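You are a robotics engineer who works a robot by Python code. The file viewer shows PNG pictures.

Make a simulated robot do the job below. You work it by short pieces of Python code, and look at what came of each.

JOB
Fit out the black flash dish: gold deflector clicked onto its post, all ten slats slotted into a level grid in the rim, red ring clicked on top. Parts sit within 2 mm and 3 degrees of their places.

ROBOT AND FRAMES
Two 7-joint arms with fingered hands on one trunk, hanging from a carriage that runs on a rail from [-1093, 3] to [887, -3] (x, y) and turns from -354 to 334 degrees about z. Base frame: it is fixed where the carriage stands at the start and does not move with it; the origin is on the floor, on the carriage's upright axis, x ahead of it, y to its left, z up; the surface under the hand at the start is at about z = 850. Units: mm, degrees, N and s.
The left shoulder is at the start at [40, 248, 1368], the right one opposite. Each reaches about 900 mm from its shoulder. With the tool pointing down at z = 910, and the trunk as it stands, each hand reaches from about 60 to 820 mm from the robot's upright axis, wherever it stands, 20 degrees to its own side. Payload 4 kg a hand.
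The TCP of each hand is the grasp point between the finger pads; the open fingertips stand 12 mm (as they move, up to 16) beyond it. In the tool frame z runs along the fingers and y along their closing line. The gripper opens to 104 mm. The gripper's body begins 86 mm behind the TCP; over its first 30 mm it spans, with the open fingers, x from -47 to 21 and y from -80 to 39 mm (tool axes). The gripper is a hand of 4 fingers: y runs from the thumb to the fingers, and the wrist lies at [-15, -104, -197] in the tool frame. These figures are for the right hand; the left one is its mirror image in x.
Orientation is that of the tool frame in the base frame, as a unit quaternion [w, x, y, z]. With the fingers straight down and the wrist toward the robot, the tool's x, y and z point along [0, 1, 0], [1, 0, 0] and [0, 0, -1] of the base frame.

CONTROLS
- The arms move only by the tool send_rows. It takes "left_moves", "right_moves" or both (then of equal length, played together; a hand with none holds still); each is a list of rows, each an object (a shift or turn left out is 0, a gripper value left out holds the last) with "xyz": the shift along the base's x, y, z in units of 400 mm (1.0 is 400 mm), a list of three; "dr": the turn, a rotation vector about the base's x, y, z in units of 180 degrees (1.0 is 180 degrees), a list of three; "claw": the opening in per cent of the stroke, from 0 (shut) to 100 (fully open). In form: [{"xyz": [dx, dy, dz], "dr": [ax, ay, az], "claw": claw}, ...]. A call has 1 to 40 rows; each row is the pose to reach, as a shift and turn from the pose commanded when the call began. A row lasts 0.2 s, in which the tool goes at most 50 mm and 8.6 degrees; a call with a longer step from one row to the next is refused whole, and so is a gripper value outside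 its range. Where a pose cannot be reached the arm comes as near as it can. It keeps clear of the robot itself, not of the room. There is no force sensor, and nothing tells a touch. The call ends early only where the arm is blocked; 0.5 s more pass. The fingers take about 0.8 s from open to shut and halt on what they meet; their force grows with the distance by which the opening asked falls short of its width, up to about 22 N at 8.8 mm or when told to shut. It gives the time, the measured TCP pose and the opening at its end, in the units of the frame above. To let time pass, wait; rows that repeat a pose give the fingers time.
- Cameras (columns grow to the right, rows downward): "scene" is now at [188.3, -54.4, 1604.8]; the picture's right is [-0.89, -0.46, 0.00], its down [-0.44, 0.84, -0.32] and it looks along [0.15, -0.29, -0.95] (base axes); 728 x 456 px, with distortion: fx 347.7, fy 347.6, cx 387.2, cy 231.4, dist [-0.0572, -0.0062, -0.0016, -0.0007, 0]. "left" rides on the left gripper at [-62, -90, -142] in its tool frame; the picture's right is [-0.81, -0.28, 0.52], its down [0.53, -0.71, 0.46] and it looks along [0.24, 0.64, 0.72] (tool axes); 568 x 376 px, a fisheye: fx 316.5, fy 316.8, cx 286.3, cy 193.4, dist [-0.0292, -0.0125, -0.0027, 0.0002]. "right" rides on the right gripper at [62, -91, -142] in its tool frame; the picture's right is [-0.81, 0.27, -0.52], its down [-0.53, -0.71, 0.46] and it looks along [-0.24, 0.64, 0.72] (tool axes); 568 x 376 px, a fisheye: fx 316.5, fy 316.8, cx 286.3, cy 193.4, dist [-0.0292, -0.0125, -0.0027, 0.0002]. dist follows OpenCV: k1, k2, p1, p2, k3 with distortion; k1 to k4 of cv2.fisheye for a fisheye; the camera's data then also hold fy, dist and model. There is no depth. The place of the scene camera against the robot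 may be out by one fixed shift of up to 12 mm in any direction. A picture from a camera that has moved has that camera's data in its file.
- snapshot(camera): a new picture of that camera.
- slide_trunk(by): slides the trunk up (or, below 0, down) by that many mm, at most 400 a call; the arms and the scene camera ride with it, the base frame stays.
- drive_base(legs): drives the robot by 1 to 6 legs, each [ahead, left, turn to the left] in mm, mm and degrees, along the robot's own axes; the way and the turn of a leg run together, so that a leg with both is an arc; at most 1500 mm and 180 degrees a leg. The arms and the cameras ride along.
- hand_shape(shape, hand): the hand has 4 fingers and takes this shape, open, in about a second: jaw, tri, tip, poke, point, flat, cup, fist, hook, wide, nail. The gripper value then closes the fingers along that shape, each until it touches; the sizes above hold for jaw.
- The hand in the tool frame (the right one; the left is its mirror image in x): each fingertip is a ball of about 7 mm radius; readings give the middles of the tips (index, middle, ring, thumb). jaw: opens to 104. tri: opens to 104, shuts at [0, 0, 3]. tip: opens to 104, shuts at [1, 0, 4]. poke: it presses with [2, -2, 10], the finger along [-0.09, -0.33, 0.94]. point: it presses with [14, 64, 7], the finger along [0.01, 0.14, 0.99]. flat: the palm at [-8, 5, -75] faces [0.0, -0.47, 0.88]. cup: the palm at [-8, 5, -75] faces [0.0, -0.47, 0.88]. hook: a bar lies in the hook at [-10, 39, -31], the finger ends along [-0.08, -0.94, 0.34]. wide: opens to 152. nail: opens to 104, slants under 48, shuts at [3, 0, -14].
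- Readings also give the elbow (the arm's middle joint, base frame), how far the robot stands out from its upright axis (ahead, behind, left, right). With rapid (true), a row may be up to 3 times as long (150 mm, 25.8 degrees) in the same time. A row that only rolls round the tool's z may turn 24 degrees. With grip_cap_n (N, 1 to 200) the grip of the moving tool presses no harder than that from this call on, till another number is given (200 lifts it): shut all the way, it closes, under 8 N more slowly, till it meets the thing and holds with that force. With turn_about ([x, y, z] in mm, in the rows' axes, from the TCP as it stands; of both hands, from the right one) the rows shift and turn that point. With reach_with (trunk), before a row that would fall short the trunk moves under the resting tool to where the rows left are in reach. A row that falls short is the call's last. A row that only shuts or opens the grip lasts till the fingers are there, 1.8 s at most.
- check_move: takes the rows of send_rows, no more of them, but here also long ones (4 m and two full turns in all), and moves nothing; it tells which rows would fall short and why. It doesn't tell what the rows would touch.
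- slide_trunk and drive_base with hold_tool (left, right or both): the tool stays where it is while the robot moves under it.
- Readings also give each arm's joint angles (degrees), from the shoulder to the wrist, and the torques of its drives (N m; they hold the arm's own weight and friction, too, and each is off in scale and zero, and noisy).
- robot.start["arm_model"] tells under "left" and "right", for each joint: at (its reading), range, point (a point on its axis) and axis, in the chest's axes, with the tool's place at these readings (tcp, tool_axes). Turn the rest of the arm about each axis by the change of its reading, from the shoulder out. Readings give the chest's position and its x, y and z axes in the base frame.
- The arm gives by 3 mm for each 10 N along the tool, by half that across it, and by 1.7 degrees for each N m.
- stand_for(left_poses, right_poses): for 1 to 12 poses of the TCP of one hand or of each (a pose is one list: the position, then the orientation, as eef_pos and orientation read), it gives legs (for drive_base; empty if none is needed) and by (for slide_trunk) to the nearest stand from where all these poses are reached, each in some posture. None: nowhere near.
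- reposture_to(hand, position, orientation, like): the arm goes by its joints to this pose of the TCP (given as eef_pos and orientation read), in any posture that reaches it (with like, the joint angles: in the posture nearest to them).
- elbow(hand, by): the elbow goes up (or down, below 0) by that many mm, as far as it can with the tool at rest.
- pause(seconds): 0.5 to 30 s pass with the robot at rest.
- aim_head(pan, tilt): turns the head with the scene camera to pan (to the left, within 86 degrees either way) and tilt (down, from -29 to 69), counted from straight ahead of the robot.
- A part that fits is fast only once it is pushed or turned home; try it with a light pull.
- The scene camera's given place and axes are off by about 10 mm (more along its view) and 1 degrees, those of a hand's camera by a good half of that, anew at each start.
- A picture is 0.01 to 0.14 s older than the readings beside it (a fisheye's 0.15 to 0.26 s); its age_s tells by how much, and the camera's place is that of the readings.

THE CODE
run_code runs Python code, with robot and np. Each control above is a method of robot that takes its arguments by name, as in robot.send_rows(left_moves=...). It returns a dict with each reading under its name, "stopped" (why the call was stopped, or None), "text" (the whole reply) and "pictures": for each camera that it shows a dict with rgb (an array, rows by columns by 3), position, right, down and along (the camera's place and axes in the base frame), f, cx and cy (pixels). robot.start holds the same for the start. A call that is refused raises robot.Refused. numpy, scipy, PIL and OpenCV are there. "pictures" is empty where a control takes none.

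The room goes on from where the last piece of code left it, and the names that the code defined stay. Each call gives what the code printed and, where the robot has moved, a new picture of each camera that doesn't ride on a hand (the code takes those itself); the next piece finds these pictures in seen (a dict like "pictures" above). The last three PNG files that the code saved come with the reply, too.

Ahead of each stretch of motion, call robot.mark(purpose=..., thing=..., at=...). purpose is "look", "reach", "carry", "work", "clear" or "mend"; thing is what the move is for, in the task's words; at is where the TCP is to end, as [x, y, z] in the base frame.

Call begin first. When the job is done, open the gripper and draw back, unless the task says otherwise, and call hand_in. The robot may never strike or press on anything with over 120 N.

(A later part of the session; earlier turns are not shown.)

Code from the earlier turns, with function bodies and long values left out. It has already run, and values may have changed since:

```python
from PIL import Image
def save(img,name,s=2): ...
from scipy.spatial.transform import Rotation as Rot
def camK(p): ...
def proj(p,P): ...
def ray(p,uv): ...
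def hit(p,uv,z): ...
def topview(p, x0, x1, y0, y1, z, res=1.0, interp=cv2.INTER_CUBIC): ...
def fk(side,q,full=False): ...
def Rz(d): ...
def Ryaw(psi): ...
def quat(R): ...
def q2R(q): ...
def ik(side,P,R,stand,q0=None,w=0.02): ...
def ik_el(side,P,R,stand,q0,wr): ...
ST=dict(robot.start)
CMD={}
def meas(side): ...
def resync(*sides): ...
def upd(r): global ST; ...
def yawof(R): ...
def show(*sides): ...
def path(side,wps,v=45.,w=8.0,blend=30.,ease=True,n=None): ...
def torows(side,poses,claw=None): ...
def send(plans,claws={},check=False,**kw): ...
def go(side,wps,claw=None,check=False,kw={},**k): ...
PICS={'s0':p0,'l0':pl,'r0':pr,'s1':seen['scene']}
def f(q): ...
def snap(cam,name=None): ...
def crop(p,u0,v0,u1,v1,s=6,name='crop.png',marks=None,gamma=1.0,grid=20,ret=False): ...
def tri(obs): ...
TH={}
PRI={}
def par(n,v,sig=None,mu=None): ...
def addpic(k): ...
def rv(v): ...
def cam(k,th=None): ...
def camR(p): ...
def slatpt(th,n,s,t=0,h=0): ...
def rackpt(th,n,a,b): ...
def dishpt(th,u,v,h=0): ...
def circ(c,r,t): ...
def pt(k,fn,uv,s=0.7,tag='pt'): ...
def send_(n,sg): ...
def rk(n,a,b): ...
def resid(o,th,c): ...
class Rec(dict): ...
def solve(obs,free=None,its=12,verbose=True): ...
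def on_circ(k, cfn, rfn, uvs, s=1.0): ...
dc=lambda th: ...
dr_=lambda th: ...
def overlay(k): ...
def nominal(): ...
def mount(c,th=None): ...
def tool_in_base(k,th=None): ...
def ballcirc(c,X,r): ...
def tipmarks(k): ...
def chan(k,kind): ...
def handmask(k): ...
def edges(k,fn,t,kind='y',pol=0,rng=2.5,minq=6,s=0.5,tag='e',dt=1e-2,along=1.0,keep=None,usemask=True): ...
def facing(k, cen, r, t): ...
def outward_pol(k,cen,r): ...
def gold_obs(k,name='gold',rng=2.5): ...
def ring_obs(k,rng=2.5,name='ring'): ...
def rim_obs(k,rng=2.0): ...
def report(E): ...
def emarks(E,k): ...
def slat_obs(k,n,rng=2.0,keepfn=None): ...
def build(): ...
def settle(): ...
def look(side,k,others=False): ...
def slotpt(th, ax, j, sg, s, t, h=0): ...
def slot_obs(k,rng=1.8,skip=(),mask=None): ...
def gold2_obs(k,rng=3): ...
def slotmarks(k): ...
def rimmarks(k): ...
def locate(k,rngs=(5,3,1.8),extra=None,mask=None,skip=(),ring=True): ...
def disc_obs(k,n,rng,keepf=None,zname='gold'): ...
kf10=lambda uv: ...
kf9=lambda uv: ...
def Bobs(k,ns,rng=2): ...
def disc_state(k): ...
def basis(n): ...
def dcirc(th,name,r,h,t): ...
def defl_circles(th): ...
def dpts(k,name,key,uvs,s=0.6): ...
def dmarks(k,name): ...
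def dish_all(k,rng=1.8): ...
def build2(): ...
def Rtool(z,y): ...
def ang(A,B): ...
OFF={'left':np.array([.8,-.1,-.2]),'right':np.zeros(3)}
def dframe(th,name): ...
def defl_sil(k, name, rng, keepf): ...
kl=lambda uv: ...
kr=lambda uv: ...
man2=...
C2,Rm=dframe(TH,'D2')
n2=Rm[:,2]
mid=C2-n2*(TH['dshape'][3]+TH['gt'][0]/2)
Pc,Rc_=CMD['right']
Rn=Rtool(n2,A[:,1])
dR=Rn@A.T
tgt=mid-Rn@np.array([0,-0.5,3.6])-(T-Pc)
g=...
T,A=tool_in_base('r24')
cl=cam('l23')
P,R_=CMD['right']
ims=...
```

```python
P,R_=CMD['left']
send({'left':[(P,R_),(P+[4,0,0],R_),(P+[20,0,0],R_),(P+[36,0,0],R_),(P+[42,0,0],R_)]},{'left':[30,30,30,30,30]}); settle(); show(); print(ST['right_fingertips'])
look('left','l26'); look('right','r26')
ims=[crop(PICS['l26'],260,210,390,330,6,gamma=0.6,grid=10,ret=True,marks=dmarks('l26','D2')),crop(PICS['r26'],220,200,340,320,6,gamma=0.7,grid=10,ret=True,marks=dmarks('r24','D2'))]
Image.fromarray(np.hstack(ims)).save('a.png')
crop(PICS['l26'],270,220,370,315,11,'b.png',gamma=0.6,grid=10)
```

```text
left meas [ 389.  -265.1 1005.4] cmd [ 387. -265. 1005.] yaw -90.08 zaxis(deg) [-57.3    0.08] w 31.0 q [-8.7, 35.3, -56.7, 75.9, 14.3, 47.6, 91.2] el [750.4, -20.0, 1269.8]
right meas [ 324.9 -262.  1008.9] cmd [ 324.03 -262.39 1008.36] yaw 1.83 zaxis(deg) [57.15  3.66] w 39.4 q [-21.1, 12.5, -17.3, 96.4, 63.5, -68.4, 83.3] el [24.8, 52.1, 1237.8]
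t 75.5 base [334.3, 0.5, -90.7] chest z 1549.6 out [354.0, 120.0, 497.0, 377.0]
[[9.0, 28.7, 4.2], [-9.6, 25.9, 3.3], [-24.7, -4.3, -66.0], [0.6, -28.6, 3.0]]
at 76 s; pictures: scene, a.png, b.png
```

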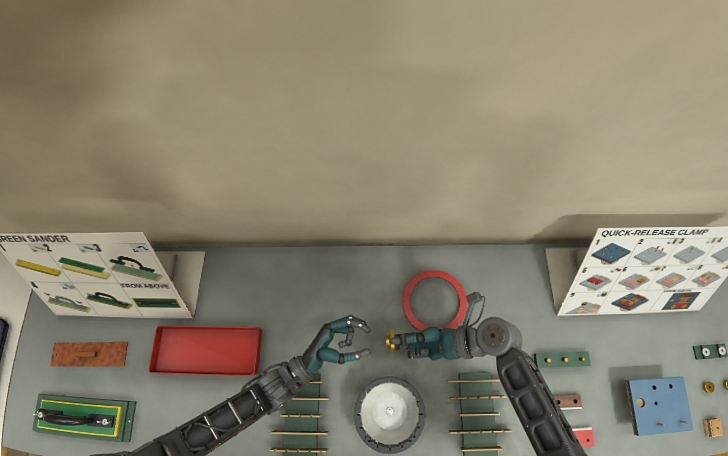

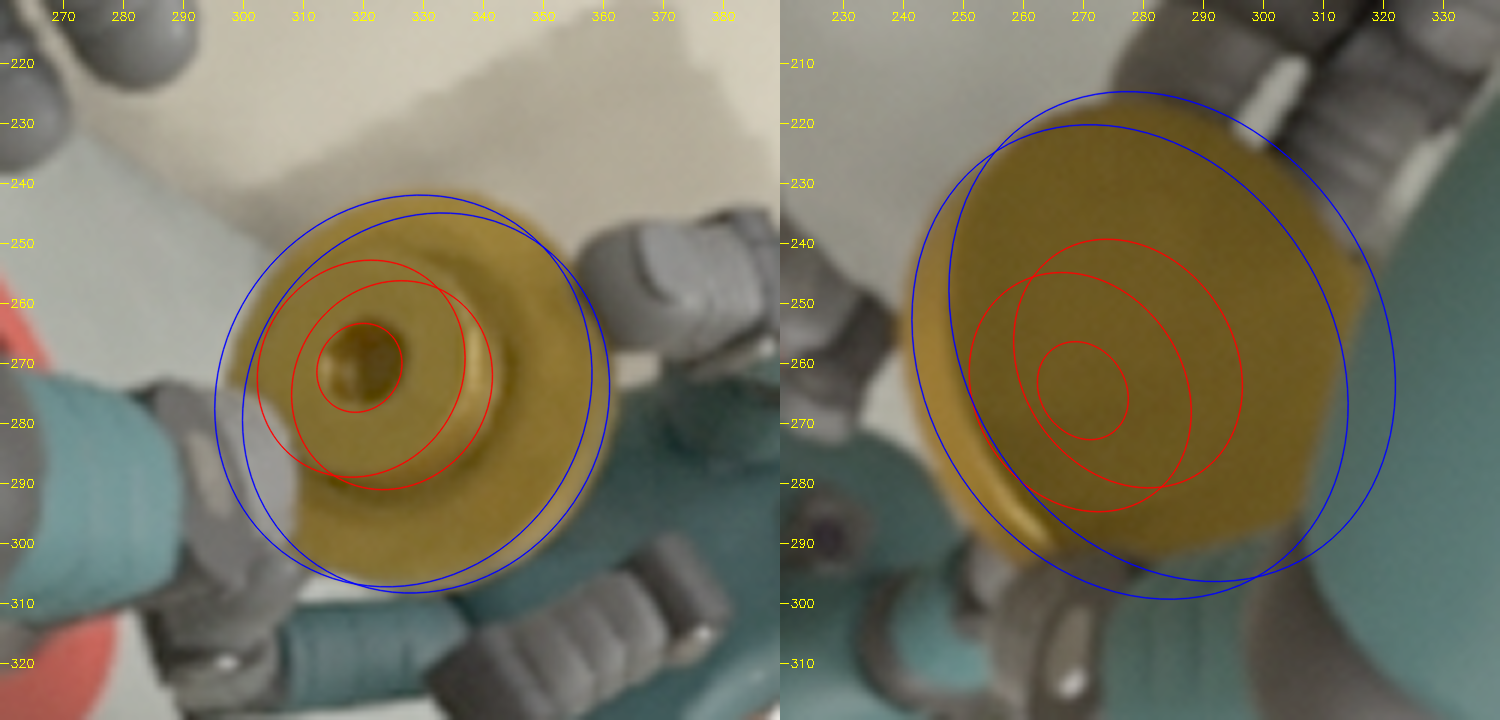

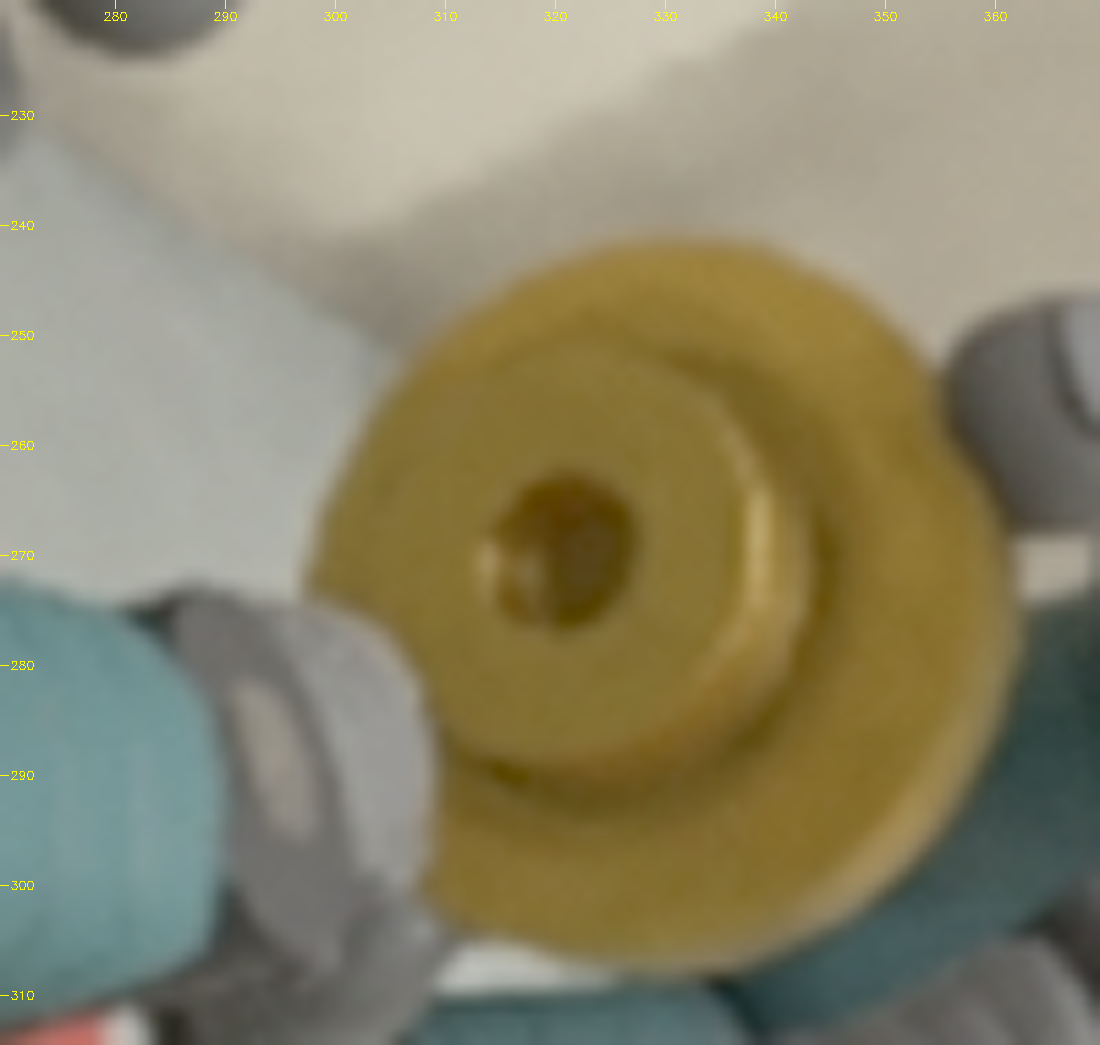

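```python
TH['d_r26'][:]=TH['d_r24']+np.r_[PICS['r24']['position']-PICS['r26']['position'],0,0,0]
par('D3',TH['D2'],[5,5,5,8,8]); par('D3_B',TH['D2_B'])
PRI['d_l26']=(np.zeros(6),np.array([1.2,1.2,1.2,.15,.15,.15]))
kl=lambda uv:~((uv[:,0]<311)&(uv[:,1]>271))&~((uv[:,0]>352)&(uv[:,1]<270)&(uv[:,1]>250))
kr=lambda uv:((uv[:,0]<313)&(uv[:,1]<250))|((uv[:,0]<258)&(uv[:,1]<291))
man3=[('l26','sock',[(313,270),(321,262.4),(327.4,268),(321,277.2),(325.5,274),(316,264.3)]),('l26','hubb',[(343,268),(340.5,281),(333,288.3)]),('l26','hub',[(338.5,268),(335.5,279),(335,257)])]
for rng in (4,3,2,2):
    g=defl_sil('l26','D3',rng,kl)+defl_sil('r26','D3',rng,kr)+[o for k,key,uv in man3 for o in dpts(k,'D3',key,uv)]
    sd=solve(g,free=['D3','d_l26'],verbose=False)
print(TH['D3'],sd['D3'],TH['d_l26']); report(g)
C3,Rm=dframe(TH,'D3'); n3=Rm[:,2]; T,A=tool_in_base('r26'); print('hub',A.T@(C3-T),'edge mid',A.T@(C3-n3*15.6-T),'axis',np.degrees(A.T@n3))
HUB_T=A.T@(C3-T); AX_T=A.T@n3
ims=[crop(PICS['l26'],280,225,380,320,7,gamma=0.6,grid=10,ret=True,marks=dmarks('l26','D3')+emarks(g,'l26')),crop(PICS['r26'],230,208,330,303,7,gamma=0.7,grid=10,ret=True,marks=dmarks('r26','D3')+emarks(g,'r26'))]
Image.fromarray(np.hstack(ims)).save('a.png')
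```

```text
[ 343.02 -264.36 1009.3    -2.28   -0.82] [0.75 0.31 0.57 0.51 0.54] [-0.24 -0.54  0.6  -0.02  0.06  0.  ]
l26 du 26 mean -0.04 sd 0.17 | l26 dt 20 mean 0.19 sd 0.51 | r26 dt 19 mean 0.01 sd 0.35 | r26 du 17 mean 0.02 sd 0.27 | l26 sock 6 mean -0.12 sd 0.13 | l26 hubb 3 mean -0.50 sd 0.09 | l26 hub 3 mean -0.85 sd 0.09 | 
hub [ 1.5  -1.58 18.29] edge mid [ 1.09 -1.84  2.69] axis [ 1.52  0.94 57.27]
at 76 s; pictures: a.png
```

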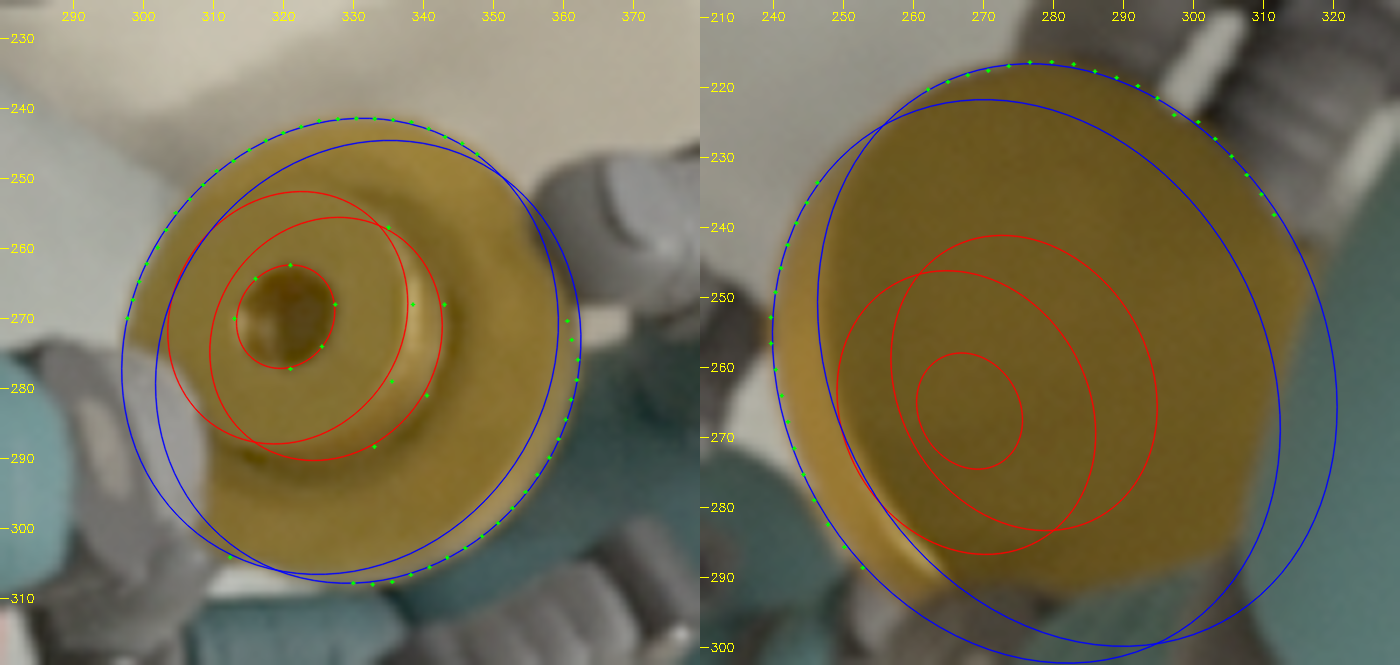

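```python
robot.mark(purpose='carry',thing='gold deflector',at=[337,-108,895])
OFF['right']=np.array([.3,-1.2,-1.0]); OFF['left']=np.array([.8,-.1,-.2])
def align(R_,ax_t,target=(0,0,-1)):
    v=R_@ax_t; w=np.cross(v,target); return Rot.from_rotvec(w/np.linalg.norm(w)*np.arcsin(np.linalg.norm(w))).as_matrix()@R_
Rd=align(Ryaw(-35),AX_T)
DC=TH['dish'][:2].copy()
tgt=np.r_[DC,888.5]-Rd@HUB_T-OFF['right']
pr_=path('right',[(tgt+[0,0,80],Rd),(tgt,Rd)],v=30,w=7,blend=25)
pl_=path('left',[((470,-230,1010),None),((535,-125,985),Ryaw(-105))],n=len(pr_)-2)
print(send({'left':pl_,'right':pr_},check=True))
send({'left':pl_,'right':pr_},{'left':25}); settle(); show(); print(ST['right_fingertips'])
look('left','l27'); look('right','r27')
E27=locate('r27'); locate('l27')
T,A=tool_in_base('r27'); print('tool-cmd',T-CMD['right'][0],'hub',T+A@HUB_T,'axis',np.degrees(A@AX_T),'dish',TH['dish'])
par('D4',np.r_[T+A@HUB_T,0,0],[5,5,.3,.3,.3]); par('D4_B',Rtool(A@AX_T,(0,1,0)).ravel())
crop(PICS['r27'],130,80,440,376,3,'a.png',gamma=0.7,marks=rimmarks('r27')+slotmarks('r27')+dmarks('r27','D4'))
crop(PICS['l27'],200,0,568,376,3,'b.png',gamma=0.7,marks=overlay('l27')+dmarks('l27','D4'))
```

```text
every row is in reach
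left fingertips at the last pose, as now bent (base frame): [[522.0, -145.0, 981.0], [537.0, -149.0, 981.0], [561.0, -125.0, 1041.0], [542.0, -102.0, 982.0]]
right fingertips at the last pose, as now bent (base frame): [[366.0, -117.0, 903.0], [354.0, -131.0, 904.0], [323.0, -126.0, 975.0], [315.0, -92.0, 905.0]]
left meas [ 534.4 -124.1  984.6] cmd [ 535. -125.  985.] yaw -104.93 zaxis(deg) [-0.13 -0.1 ] w 25.5 q [-66.6, 21.8, -11.0, 125.0, -21.1, -21.1, 26.9] el [702.3, 220.0, 1400.6]
right meas [ 339.  -109.1  909.9] cmd [ 337.68 -109.05  907.79] yaw -34.83 zaxis(deg) [-1.53 -0.54] w 38.9 q [-21.1, 28.3, -62.2, 102.7, -21.7, -34.1, 21.3] el [-43.9, 58.8, 1263.7]
t 81.7 base [334.3, 0.5, -90.7] chest z 1549.4 out [243.0, 308.0, 433.0, 454.0]
[[8.7, 27.1, 4.2], [-9.6, 25.9, 3.3], [-24.7, -4.3, -66.0], [0.6, -28.6, 3.0]]
tool-cmd [ 2.53 -1.26  0.86] hub [ 339.28 -108.41  890.35] axis [  0.11  -0.05 -57.3 ] dish [ 337.02 -108.34  929.71   -0.39]
at 82 s; pictures: scene, a.png, b.png
```

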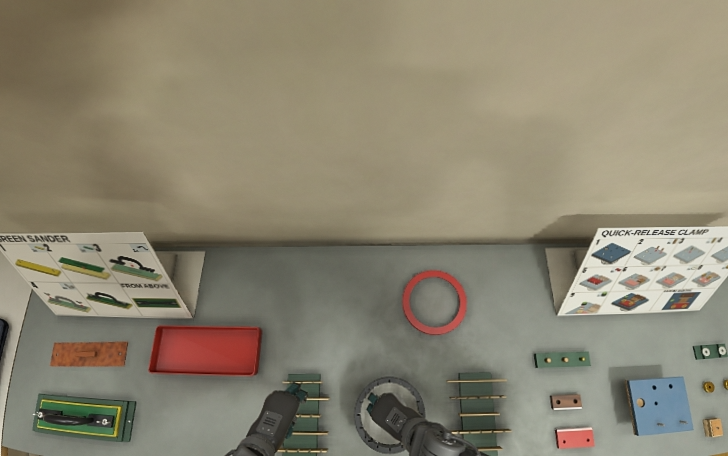

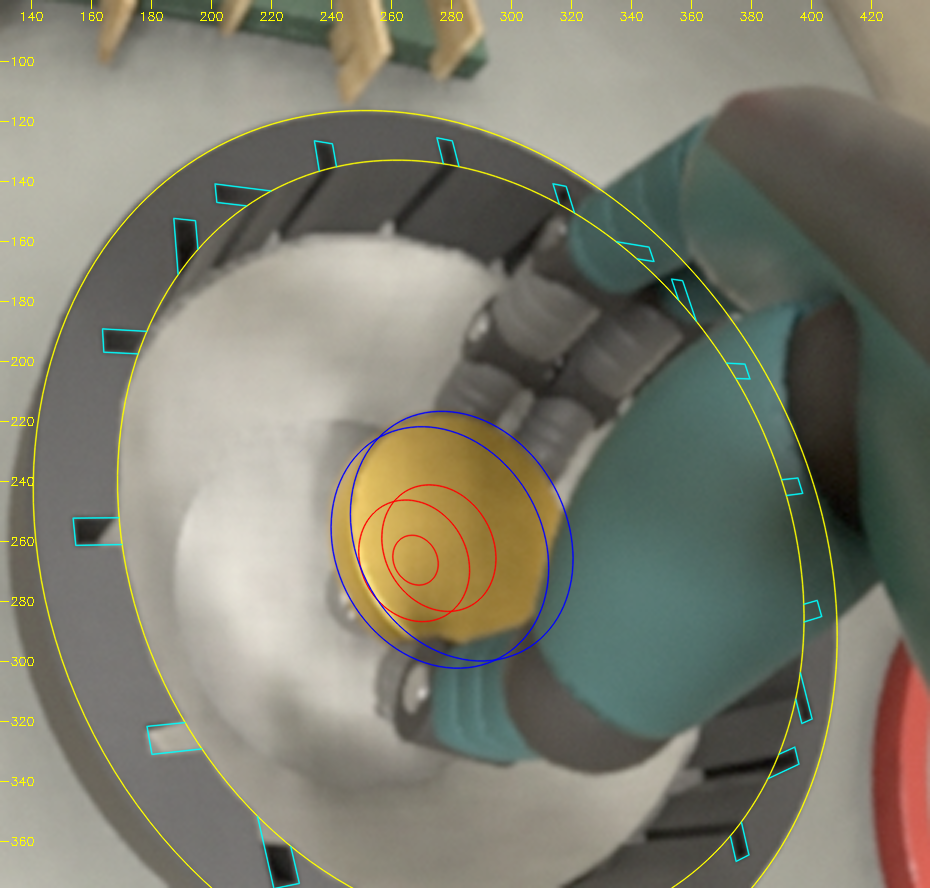

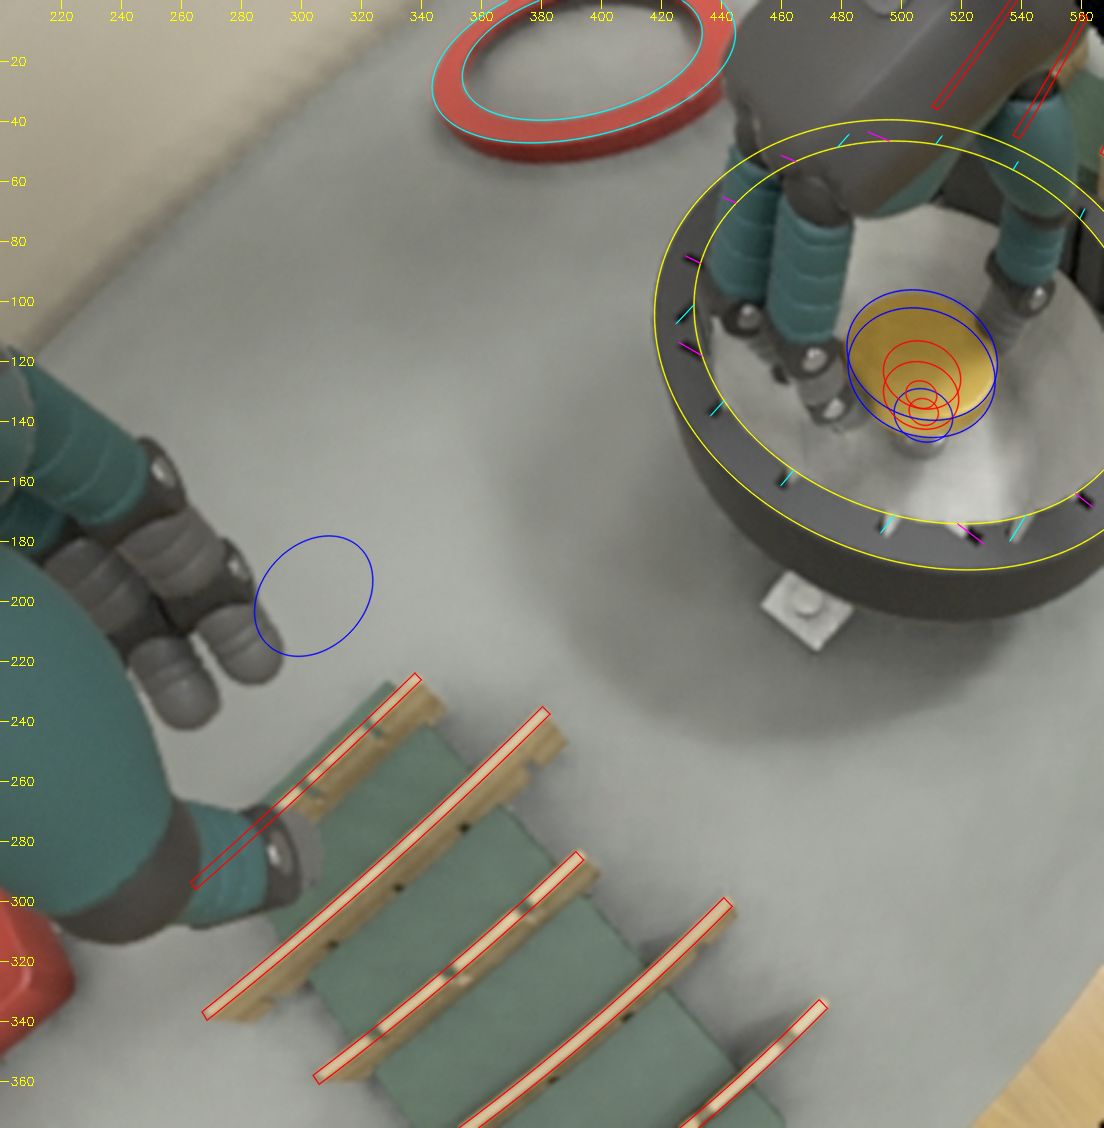

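```python
def filt(obs,keepf):
    out=[]
    for o in obs:
        k,fn,uv,nr,s,tag=o; m=keepf(uv)
        if m.all(): out.append(o)
        elif m.any(): out.append((k,(lambda th,fn=fn,m=m:fn(th)[m]),uv[m],nr[m],s,tag))
    return out
nohand=lambda uv:~((uv[:,0]>436)&(uv[:,1]<92))
for rng in (2,1.5):
    E27l=filt(rim_obs('l27',rng)+slot_obs('l27',rng)+ring_obs('l27',rng),nohand)+Bobs('l27',('A1','A2','A3','A4','A5'),rng); solve(E27l,free=['d_l27'],verbose=False)
PRI['D4']=(TH['D4'].copy(),np.array([3,3,3,1,1.]))
kl=lambda uv:(uv[:,0]>490)&~((uv[:,0]>524)&(uv[:,1]<120))
for rng in (3,2):
    g=defl_sil('l27','D4',rng,kl)+defl_sil('r27','D4',rng,kr); sd=solve(g,free=['D4'],verbose=False)
print(TH['D4'],sd['D4']); report(g); C4,Rm=dframe(TH,'D4'); print('disc centre',C4-Rm[:,2]*15.6)
print(tool_in_base('l27')[0]-CMD['left'][0])
ims=[crop(PICS['l27'],465,80,555,165,8,gamma=0.7,grid=10,ret=True,marks=dmarks('l27','D4')+emarks(g,'l27'))[:665],crop(PICS['r27'],230,208,330,303,7,gamma=0.7,grid=10,ret=True,marks=dmarks('r27','D4')+emarks(g,'r27'))]
Image.fromarray(np.hstack(ims)).save('a.png')
```

```text
[ 339.54 -108.5   889.31   -0.69   -1.61] [0.1  0.17 0.13 0.38 0.35]
l27 dt 20 mean -0.03 sd 0.09 | l27 du 23 mean -0.24 sd 0.26 | r27 dt 19 mean -0.03 sd 0.18 | r27 du 18 mean 0.20 sd 0.23 | 
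disc centre [ 339.08 -108.68  904.9 ]
[-0.62 -1.33 -0.91]
at 82 s; pictures: a.png
```

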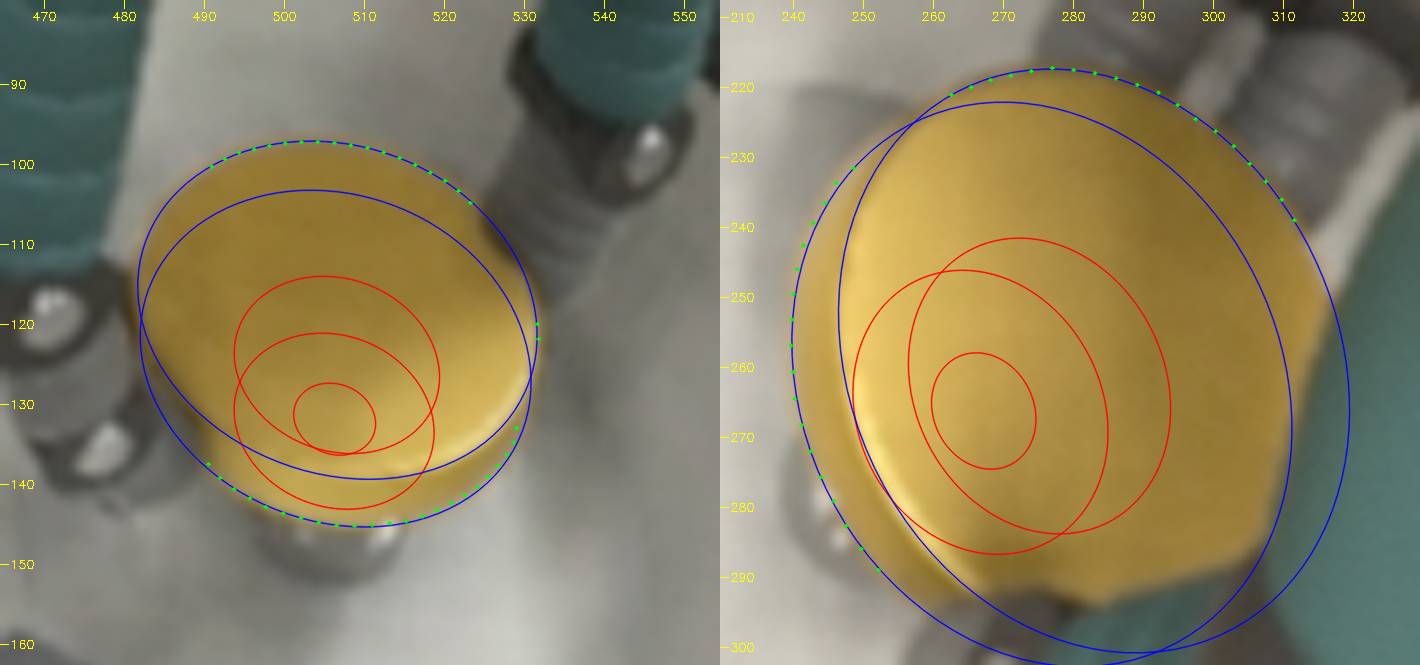

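```python
P,R_=CMD['right']
go('right',[(P+[-2.3,.2,-3],None),(P+[-2.3,.2,-15.5],None)],v=5,blend=2); settle(); show('right'); print(ST['right_fingertips'])
def defl_stereo(kl_,kr_,dz,keepl,keepr=kr,prev='D4'):
    look('left',kl_); TH['d_'+kl_][:]=TH['d_l27']+np.r_[PICS['l27']['position']-PICS[kl_]['position'],0,0,0]
    for rng in (2,1.5):
        e=filt(rim_obs(kl_,rng)+slot_obs(kl_,rng)+ring_obs(kl_,rng),nohand)+Bobs(kl_,('A1','A2','A3','A4','A5'),rng); solve(e,free=['d_'+kl_],verbose=False)
    if kr_: look('right',kr_); locate(kr_)
    par('D5',np.r_[DC,dz,0,0],[3,3,3,2,2]); par('D5_B',Rtool((0,0,-1),(0,1,0)).ravel())
    for rng in (4,3,2):
        g=defl_sil(kl_,'D5',rng,keepl)+(defl_sil(kr_,'D5',rng,keepr) if kr_ else []); sd=solve(g,free=['D5'],verbose=False)
    C_,Rm=dframe(TH,'D5'); print('hub',TH['D5'],sd['D5'],'top centre',C_-Rm[:,2]*(TH['dshape'][3]+TH['gt'][0])); report(g)
    if kr_: print('right tool',tool_in_base(kr_)[0],'minus cmd',tool_in_base(kr_)[0]-CMD['right'][0])
    ims=[crop(PICS[kl_],465,85,555,175,7,gamma=0.7,grid=10,ret=True,marks=dmarks(kl_,'D5')+emarks(g,kl_))]
    if kr_:
        u,v=proj(cam(kr_),C_)[0].astype(int); ims.append(crop(PICS[kr_],u-45,v-55,u+60,v+50,6,gamma=0.7,grid=10,ret=True,marks=dmarks(kr_,'D5')+emarks(g,kr_)))
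    Image.fromarray(np.hstack(ims)).save('a.png')
defl_stereo('l28','r28',873.8,lambda uv:(uv[:,0]>492)&~((uv[:,0]>524)&(uv[:,1]<130)))
```

```text
right meas [ 336.1 -111.1  892.8] cmd [ 335.38 -108.85  892.29] yaw -34.83 zaxis(deg) [-1.53 -0.54] w 39.5 q [-20.9, 27.3, -61.7, 99.2, -22.4, -31.6, 21.9] el [-38.5, 60.7, 1265.8]
t 83.6 base [334.3, 0.5, -90.7] chest z 1549.4 out [243.0, 308.0, 433.0, 450.0]
[[8.7, 27.1, 4.2], [-9.6, 25.9, 3.3], [-24.7, -4.3, -66.0], [0.6, -28.6, 3.0]]
hub [ 337.32 -108.38  873.3     0.03   -0.81] [0.11 0.19 0.14 0.43 0.4 ] top centre [ 337.04 -108.37  892.84]
l28 dt 20 mean 0.03 sd 0.11 | l28 du 22 mean -0.22 sd 0.31 | r28 dt 19 mean 0.01 sd 0.19 | r28 du 17 mean 0.14 sd 0.15 | 
right tool [ 338.04 -110.13  892.32] minus cmd [ 2.66 -1.28  0.03]
at 84 s; pictures: scene, a.png
```

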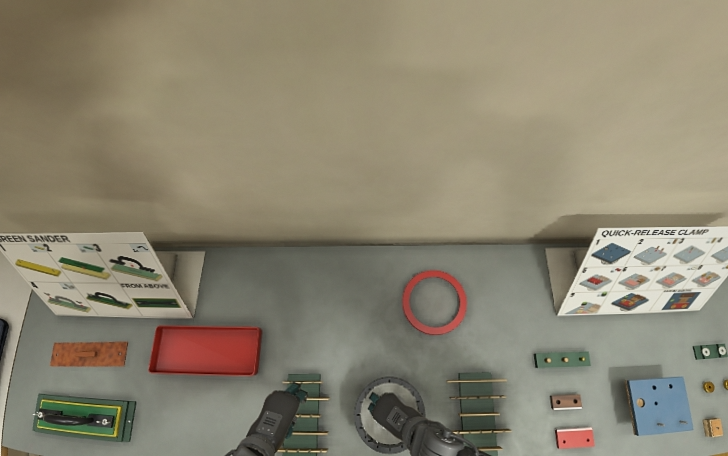

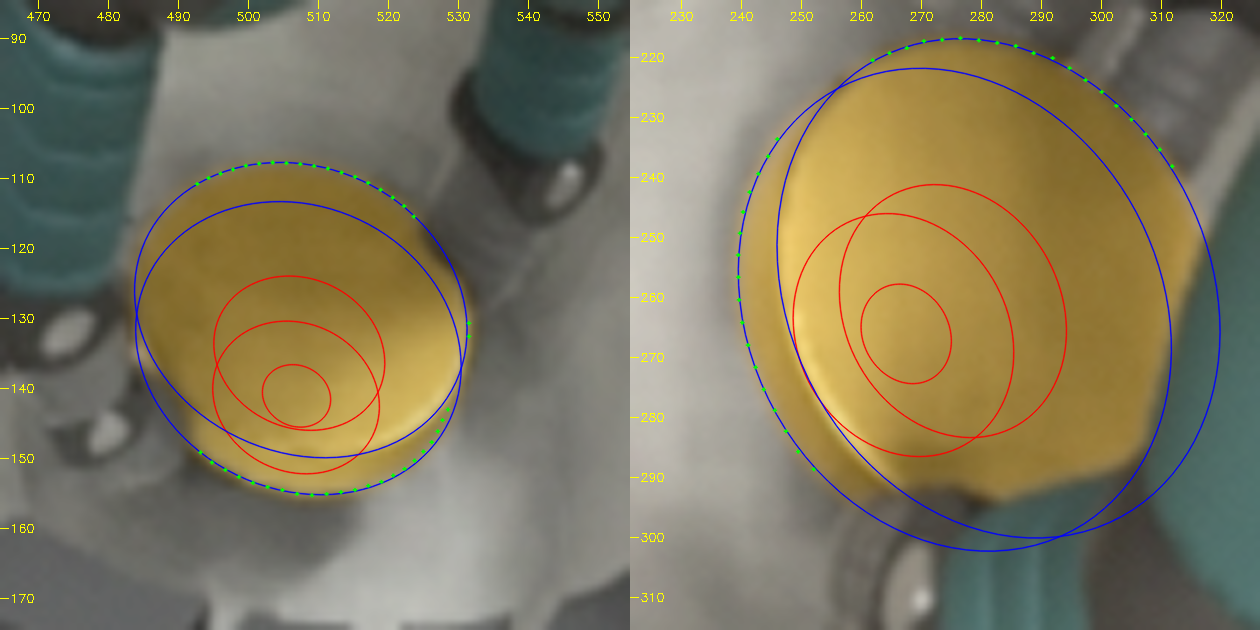

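```python
robot.mark(purpose='work',thing='gold deflector',at=[337,-108,902])
P,R_=CMD['right']; OFF['right']=np.array([2.6,-1.3,0.4])
Rv=Ryaw(-35); Pc=np.r_[DC,0]-OFF['right']
send({'right':[(P,R_),(P+[0,0,2],R_),(Pc+[0,0,904],Rv),(Pc+[0,0,910],Rv)]},{'right':[55,55,55,55]})
send({'right':[(Pc+[0,0,910],Rv)]},{'right':8})
print(ST['right_fingertips'],ST['right_grip_width'])
defl_stereo('l29',None,873.3,lambda uv:(uv[:,1]>135))
go('right',[(Pc+[0,0,896],None)],v=3); settle(); show('right'); print(ST['right_fingertips'])
defl_stereo('l30','r30',873.3,lambda uv:(uv[:,1]>135),keepr=lambda uv:(uv[:,0]<262)|(uv[:,1]<222)&(uv[:,0]<270))
```

```text
[[8.4, 6.1, 2.2], [-8.9, 7.6, 3.8], [-25.4, -6.8, -56.7], [1.2, -6.2, 1.3]] 8.7
hub [ 335.72 -109.39  871.01    1.22    1.11] [1.2  0.83 2.29 1.63 1.67] top centre [ 336.1  -108.97  890.55]
l29 du 29 mean -0.04 sd 0.16 | 
right meas [ 335.4 -105.8  904.3] cmd [ 334.42 -107.04  895.6 ] yaw -34.82 zaxis(deg) [-0.37  0.45] w 10.2 q [-20.2, 29.0, -62.7, 101.5, -20.0, -32.1, 22.1] el [-45.7, 56.7, 1267.1]
t 89.1 base [334.3, 0.6, -90.7] chest z 1549.6 out [243.0, 308.0, 432.0, 459.0]
[[7.4, 8.9, 3.2], [-7.8, 9.2, 2.9], [-24.9, -6.8, -58.2], [-1.2, -10.9, 1.9]]
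hub [ 337.11 -108.6   871.65    0.97   -0.1 ] [0.4  0.46 0.27 1.35 1.15] top centre [ 337.07 -108.27  891.19]
l30 du 29 mean -0.16 sd 0.28 | r30 dt 4 mean 0.06 sd 0.10 | r30 du 22 mean 0.08 sd 0.19 | 
right tool [ 339.11 -108.52  903.51] minus cmd [ 4.69 -1.49  7.91]
at 89 s; pictures: scene, a.png
```

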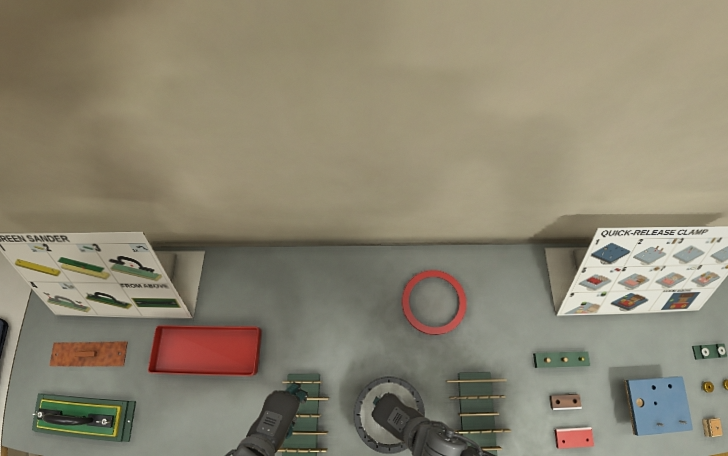

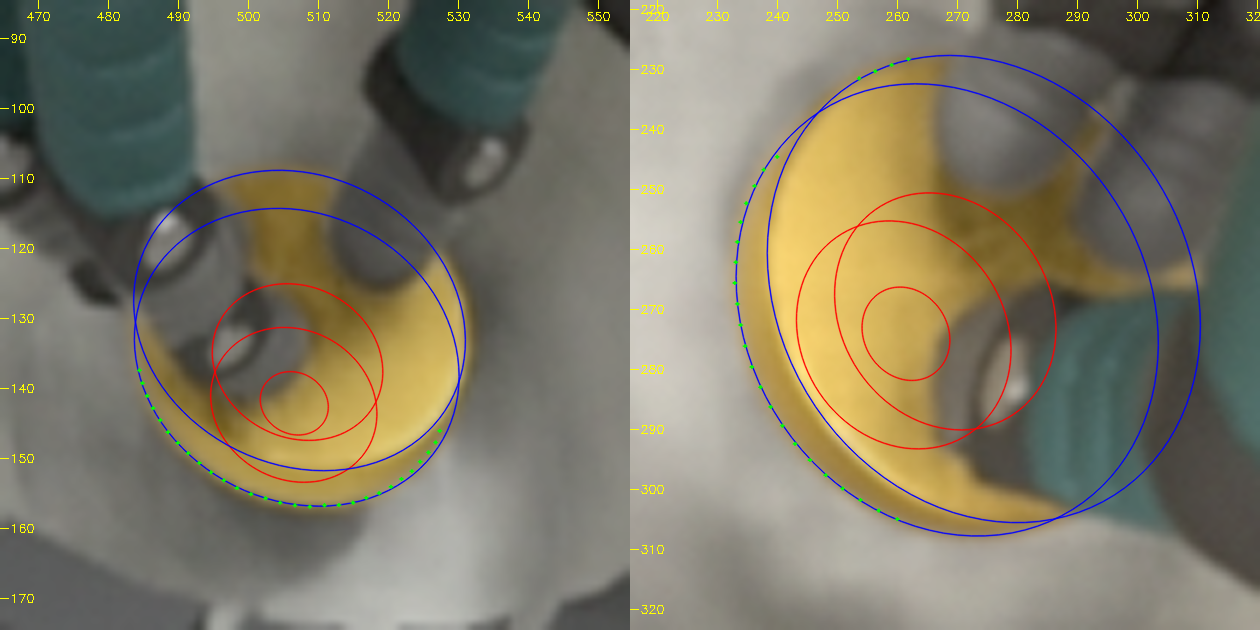

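```python
def ztop_left(k,keepf=lambda uv:uv[:,1]>138):
    par('D6',np.r_[337.1,-108.4,871.7,0,0],[.01,.01,5,.01,.01]); par('D6_B',Rtool((0,0,-1),(0,1,0)).ravel())
    for rng in (3,2):
        g=defl_sil(k,'D6',rng,keepf); solve(g,free=['D6'],verbose=False)
    return TH['D6'][2]+TH['dshape'][3]+TH['gt'][0]
print([round(ztop_left(k),2) for k in ('l28','l29','l30')])
send({'right':[(Pc+[0,0,902],Rv),(Pc+[0,0,908],Rv),(Pc+[0,0,909],Rv)]},{'right':[8,8,56]})
go('right',[(Pc+[0,0,891.0],None)],v=8)
P,R_=CMD['right']; send({'right':[(P,R_)]},{'right':0},grip_cap_n=5); settle(); print(ST['right_fingertips'])
defl_stereo('l31','r31',871.7,lambda uv:(uv[:,0]>492)&~((uv[:,0]>524)&(uv[:,1]<130))); print('gripped',ztop_left('l31'))
go('right',[(P+[0,0,2.5],None)],v=1.3); settle(); print(ST['right_fingertips'])
defl_stereo('l32','r32',871.7,lambda uv:(uv[:,0]>492)&~((uv[:,0]>524)&(uv[:,1]<130))); print('pulled',ztop_left('l32'))
```

```text
[np.float64(893.27), np.float64(892.1), np.float64(891.28)]
[[9.1, 27.6, 3.9], [-8.2, 27.9, 4.3], [-25.0, -6.2, -62.7], [0.0, -28.8, 2.7]]
hub [ 336.96 -108.43  871.78    0.71    0.37] [0.11 0.2  0.14 0.45 0.42] top centre [ 337.09 -108.19  891.32]
l31 dt 19 mean 0.02 sd 0.09 | l31 du 22 mean -0.31 sd 0.53 | r31 dt 19 mean 0.02 sd 0.17 | r31 du 17 mean 0.10 sd 0.17 | 
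right tool [ 338.39 -107.97  890.61] minus cmd [ 3.97 -0.93  0.01]
gripped 891.268562143804
[[9.1, 27.6, 3.9], [-8.2, 27.9, 4.3], [-25.1, -5.1, -63.8], [0.0, -28.8, 2.7]]
hub [ 336.9  -108.44  871.78    0.68    0.6 ] [0.11 0.2  0.14 0.46 0.42] top centre [ 337.1  -108.21  891.32]
l32 dt 19 mean 0.03 sd 0.08 | l32 du 22 mean -0.24 sd 0.38 | r32 dt 19 mean -0.00 sd 0.16 | r32 du 17 mean 0.14 sd 0.19 | 
right tool [ 338.14 -108.03  891.51] minus cmd [ 3.72 -1.   -1.59]
pulled 891.2453426016218
at 95 s; pictures: scene, a.png
```

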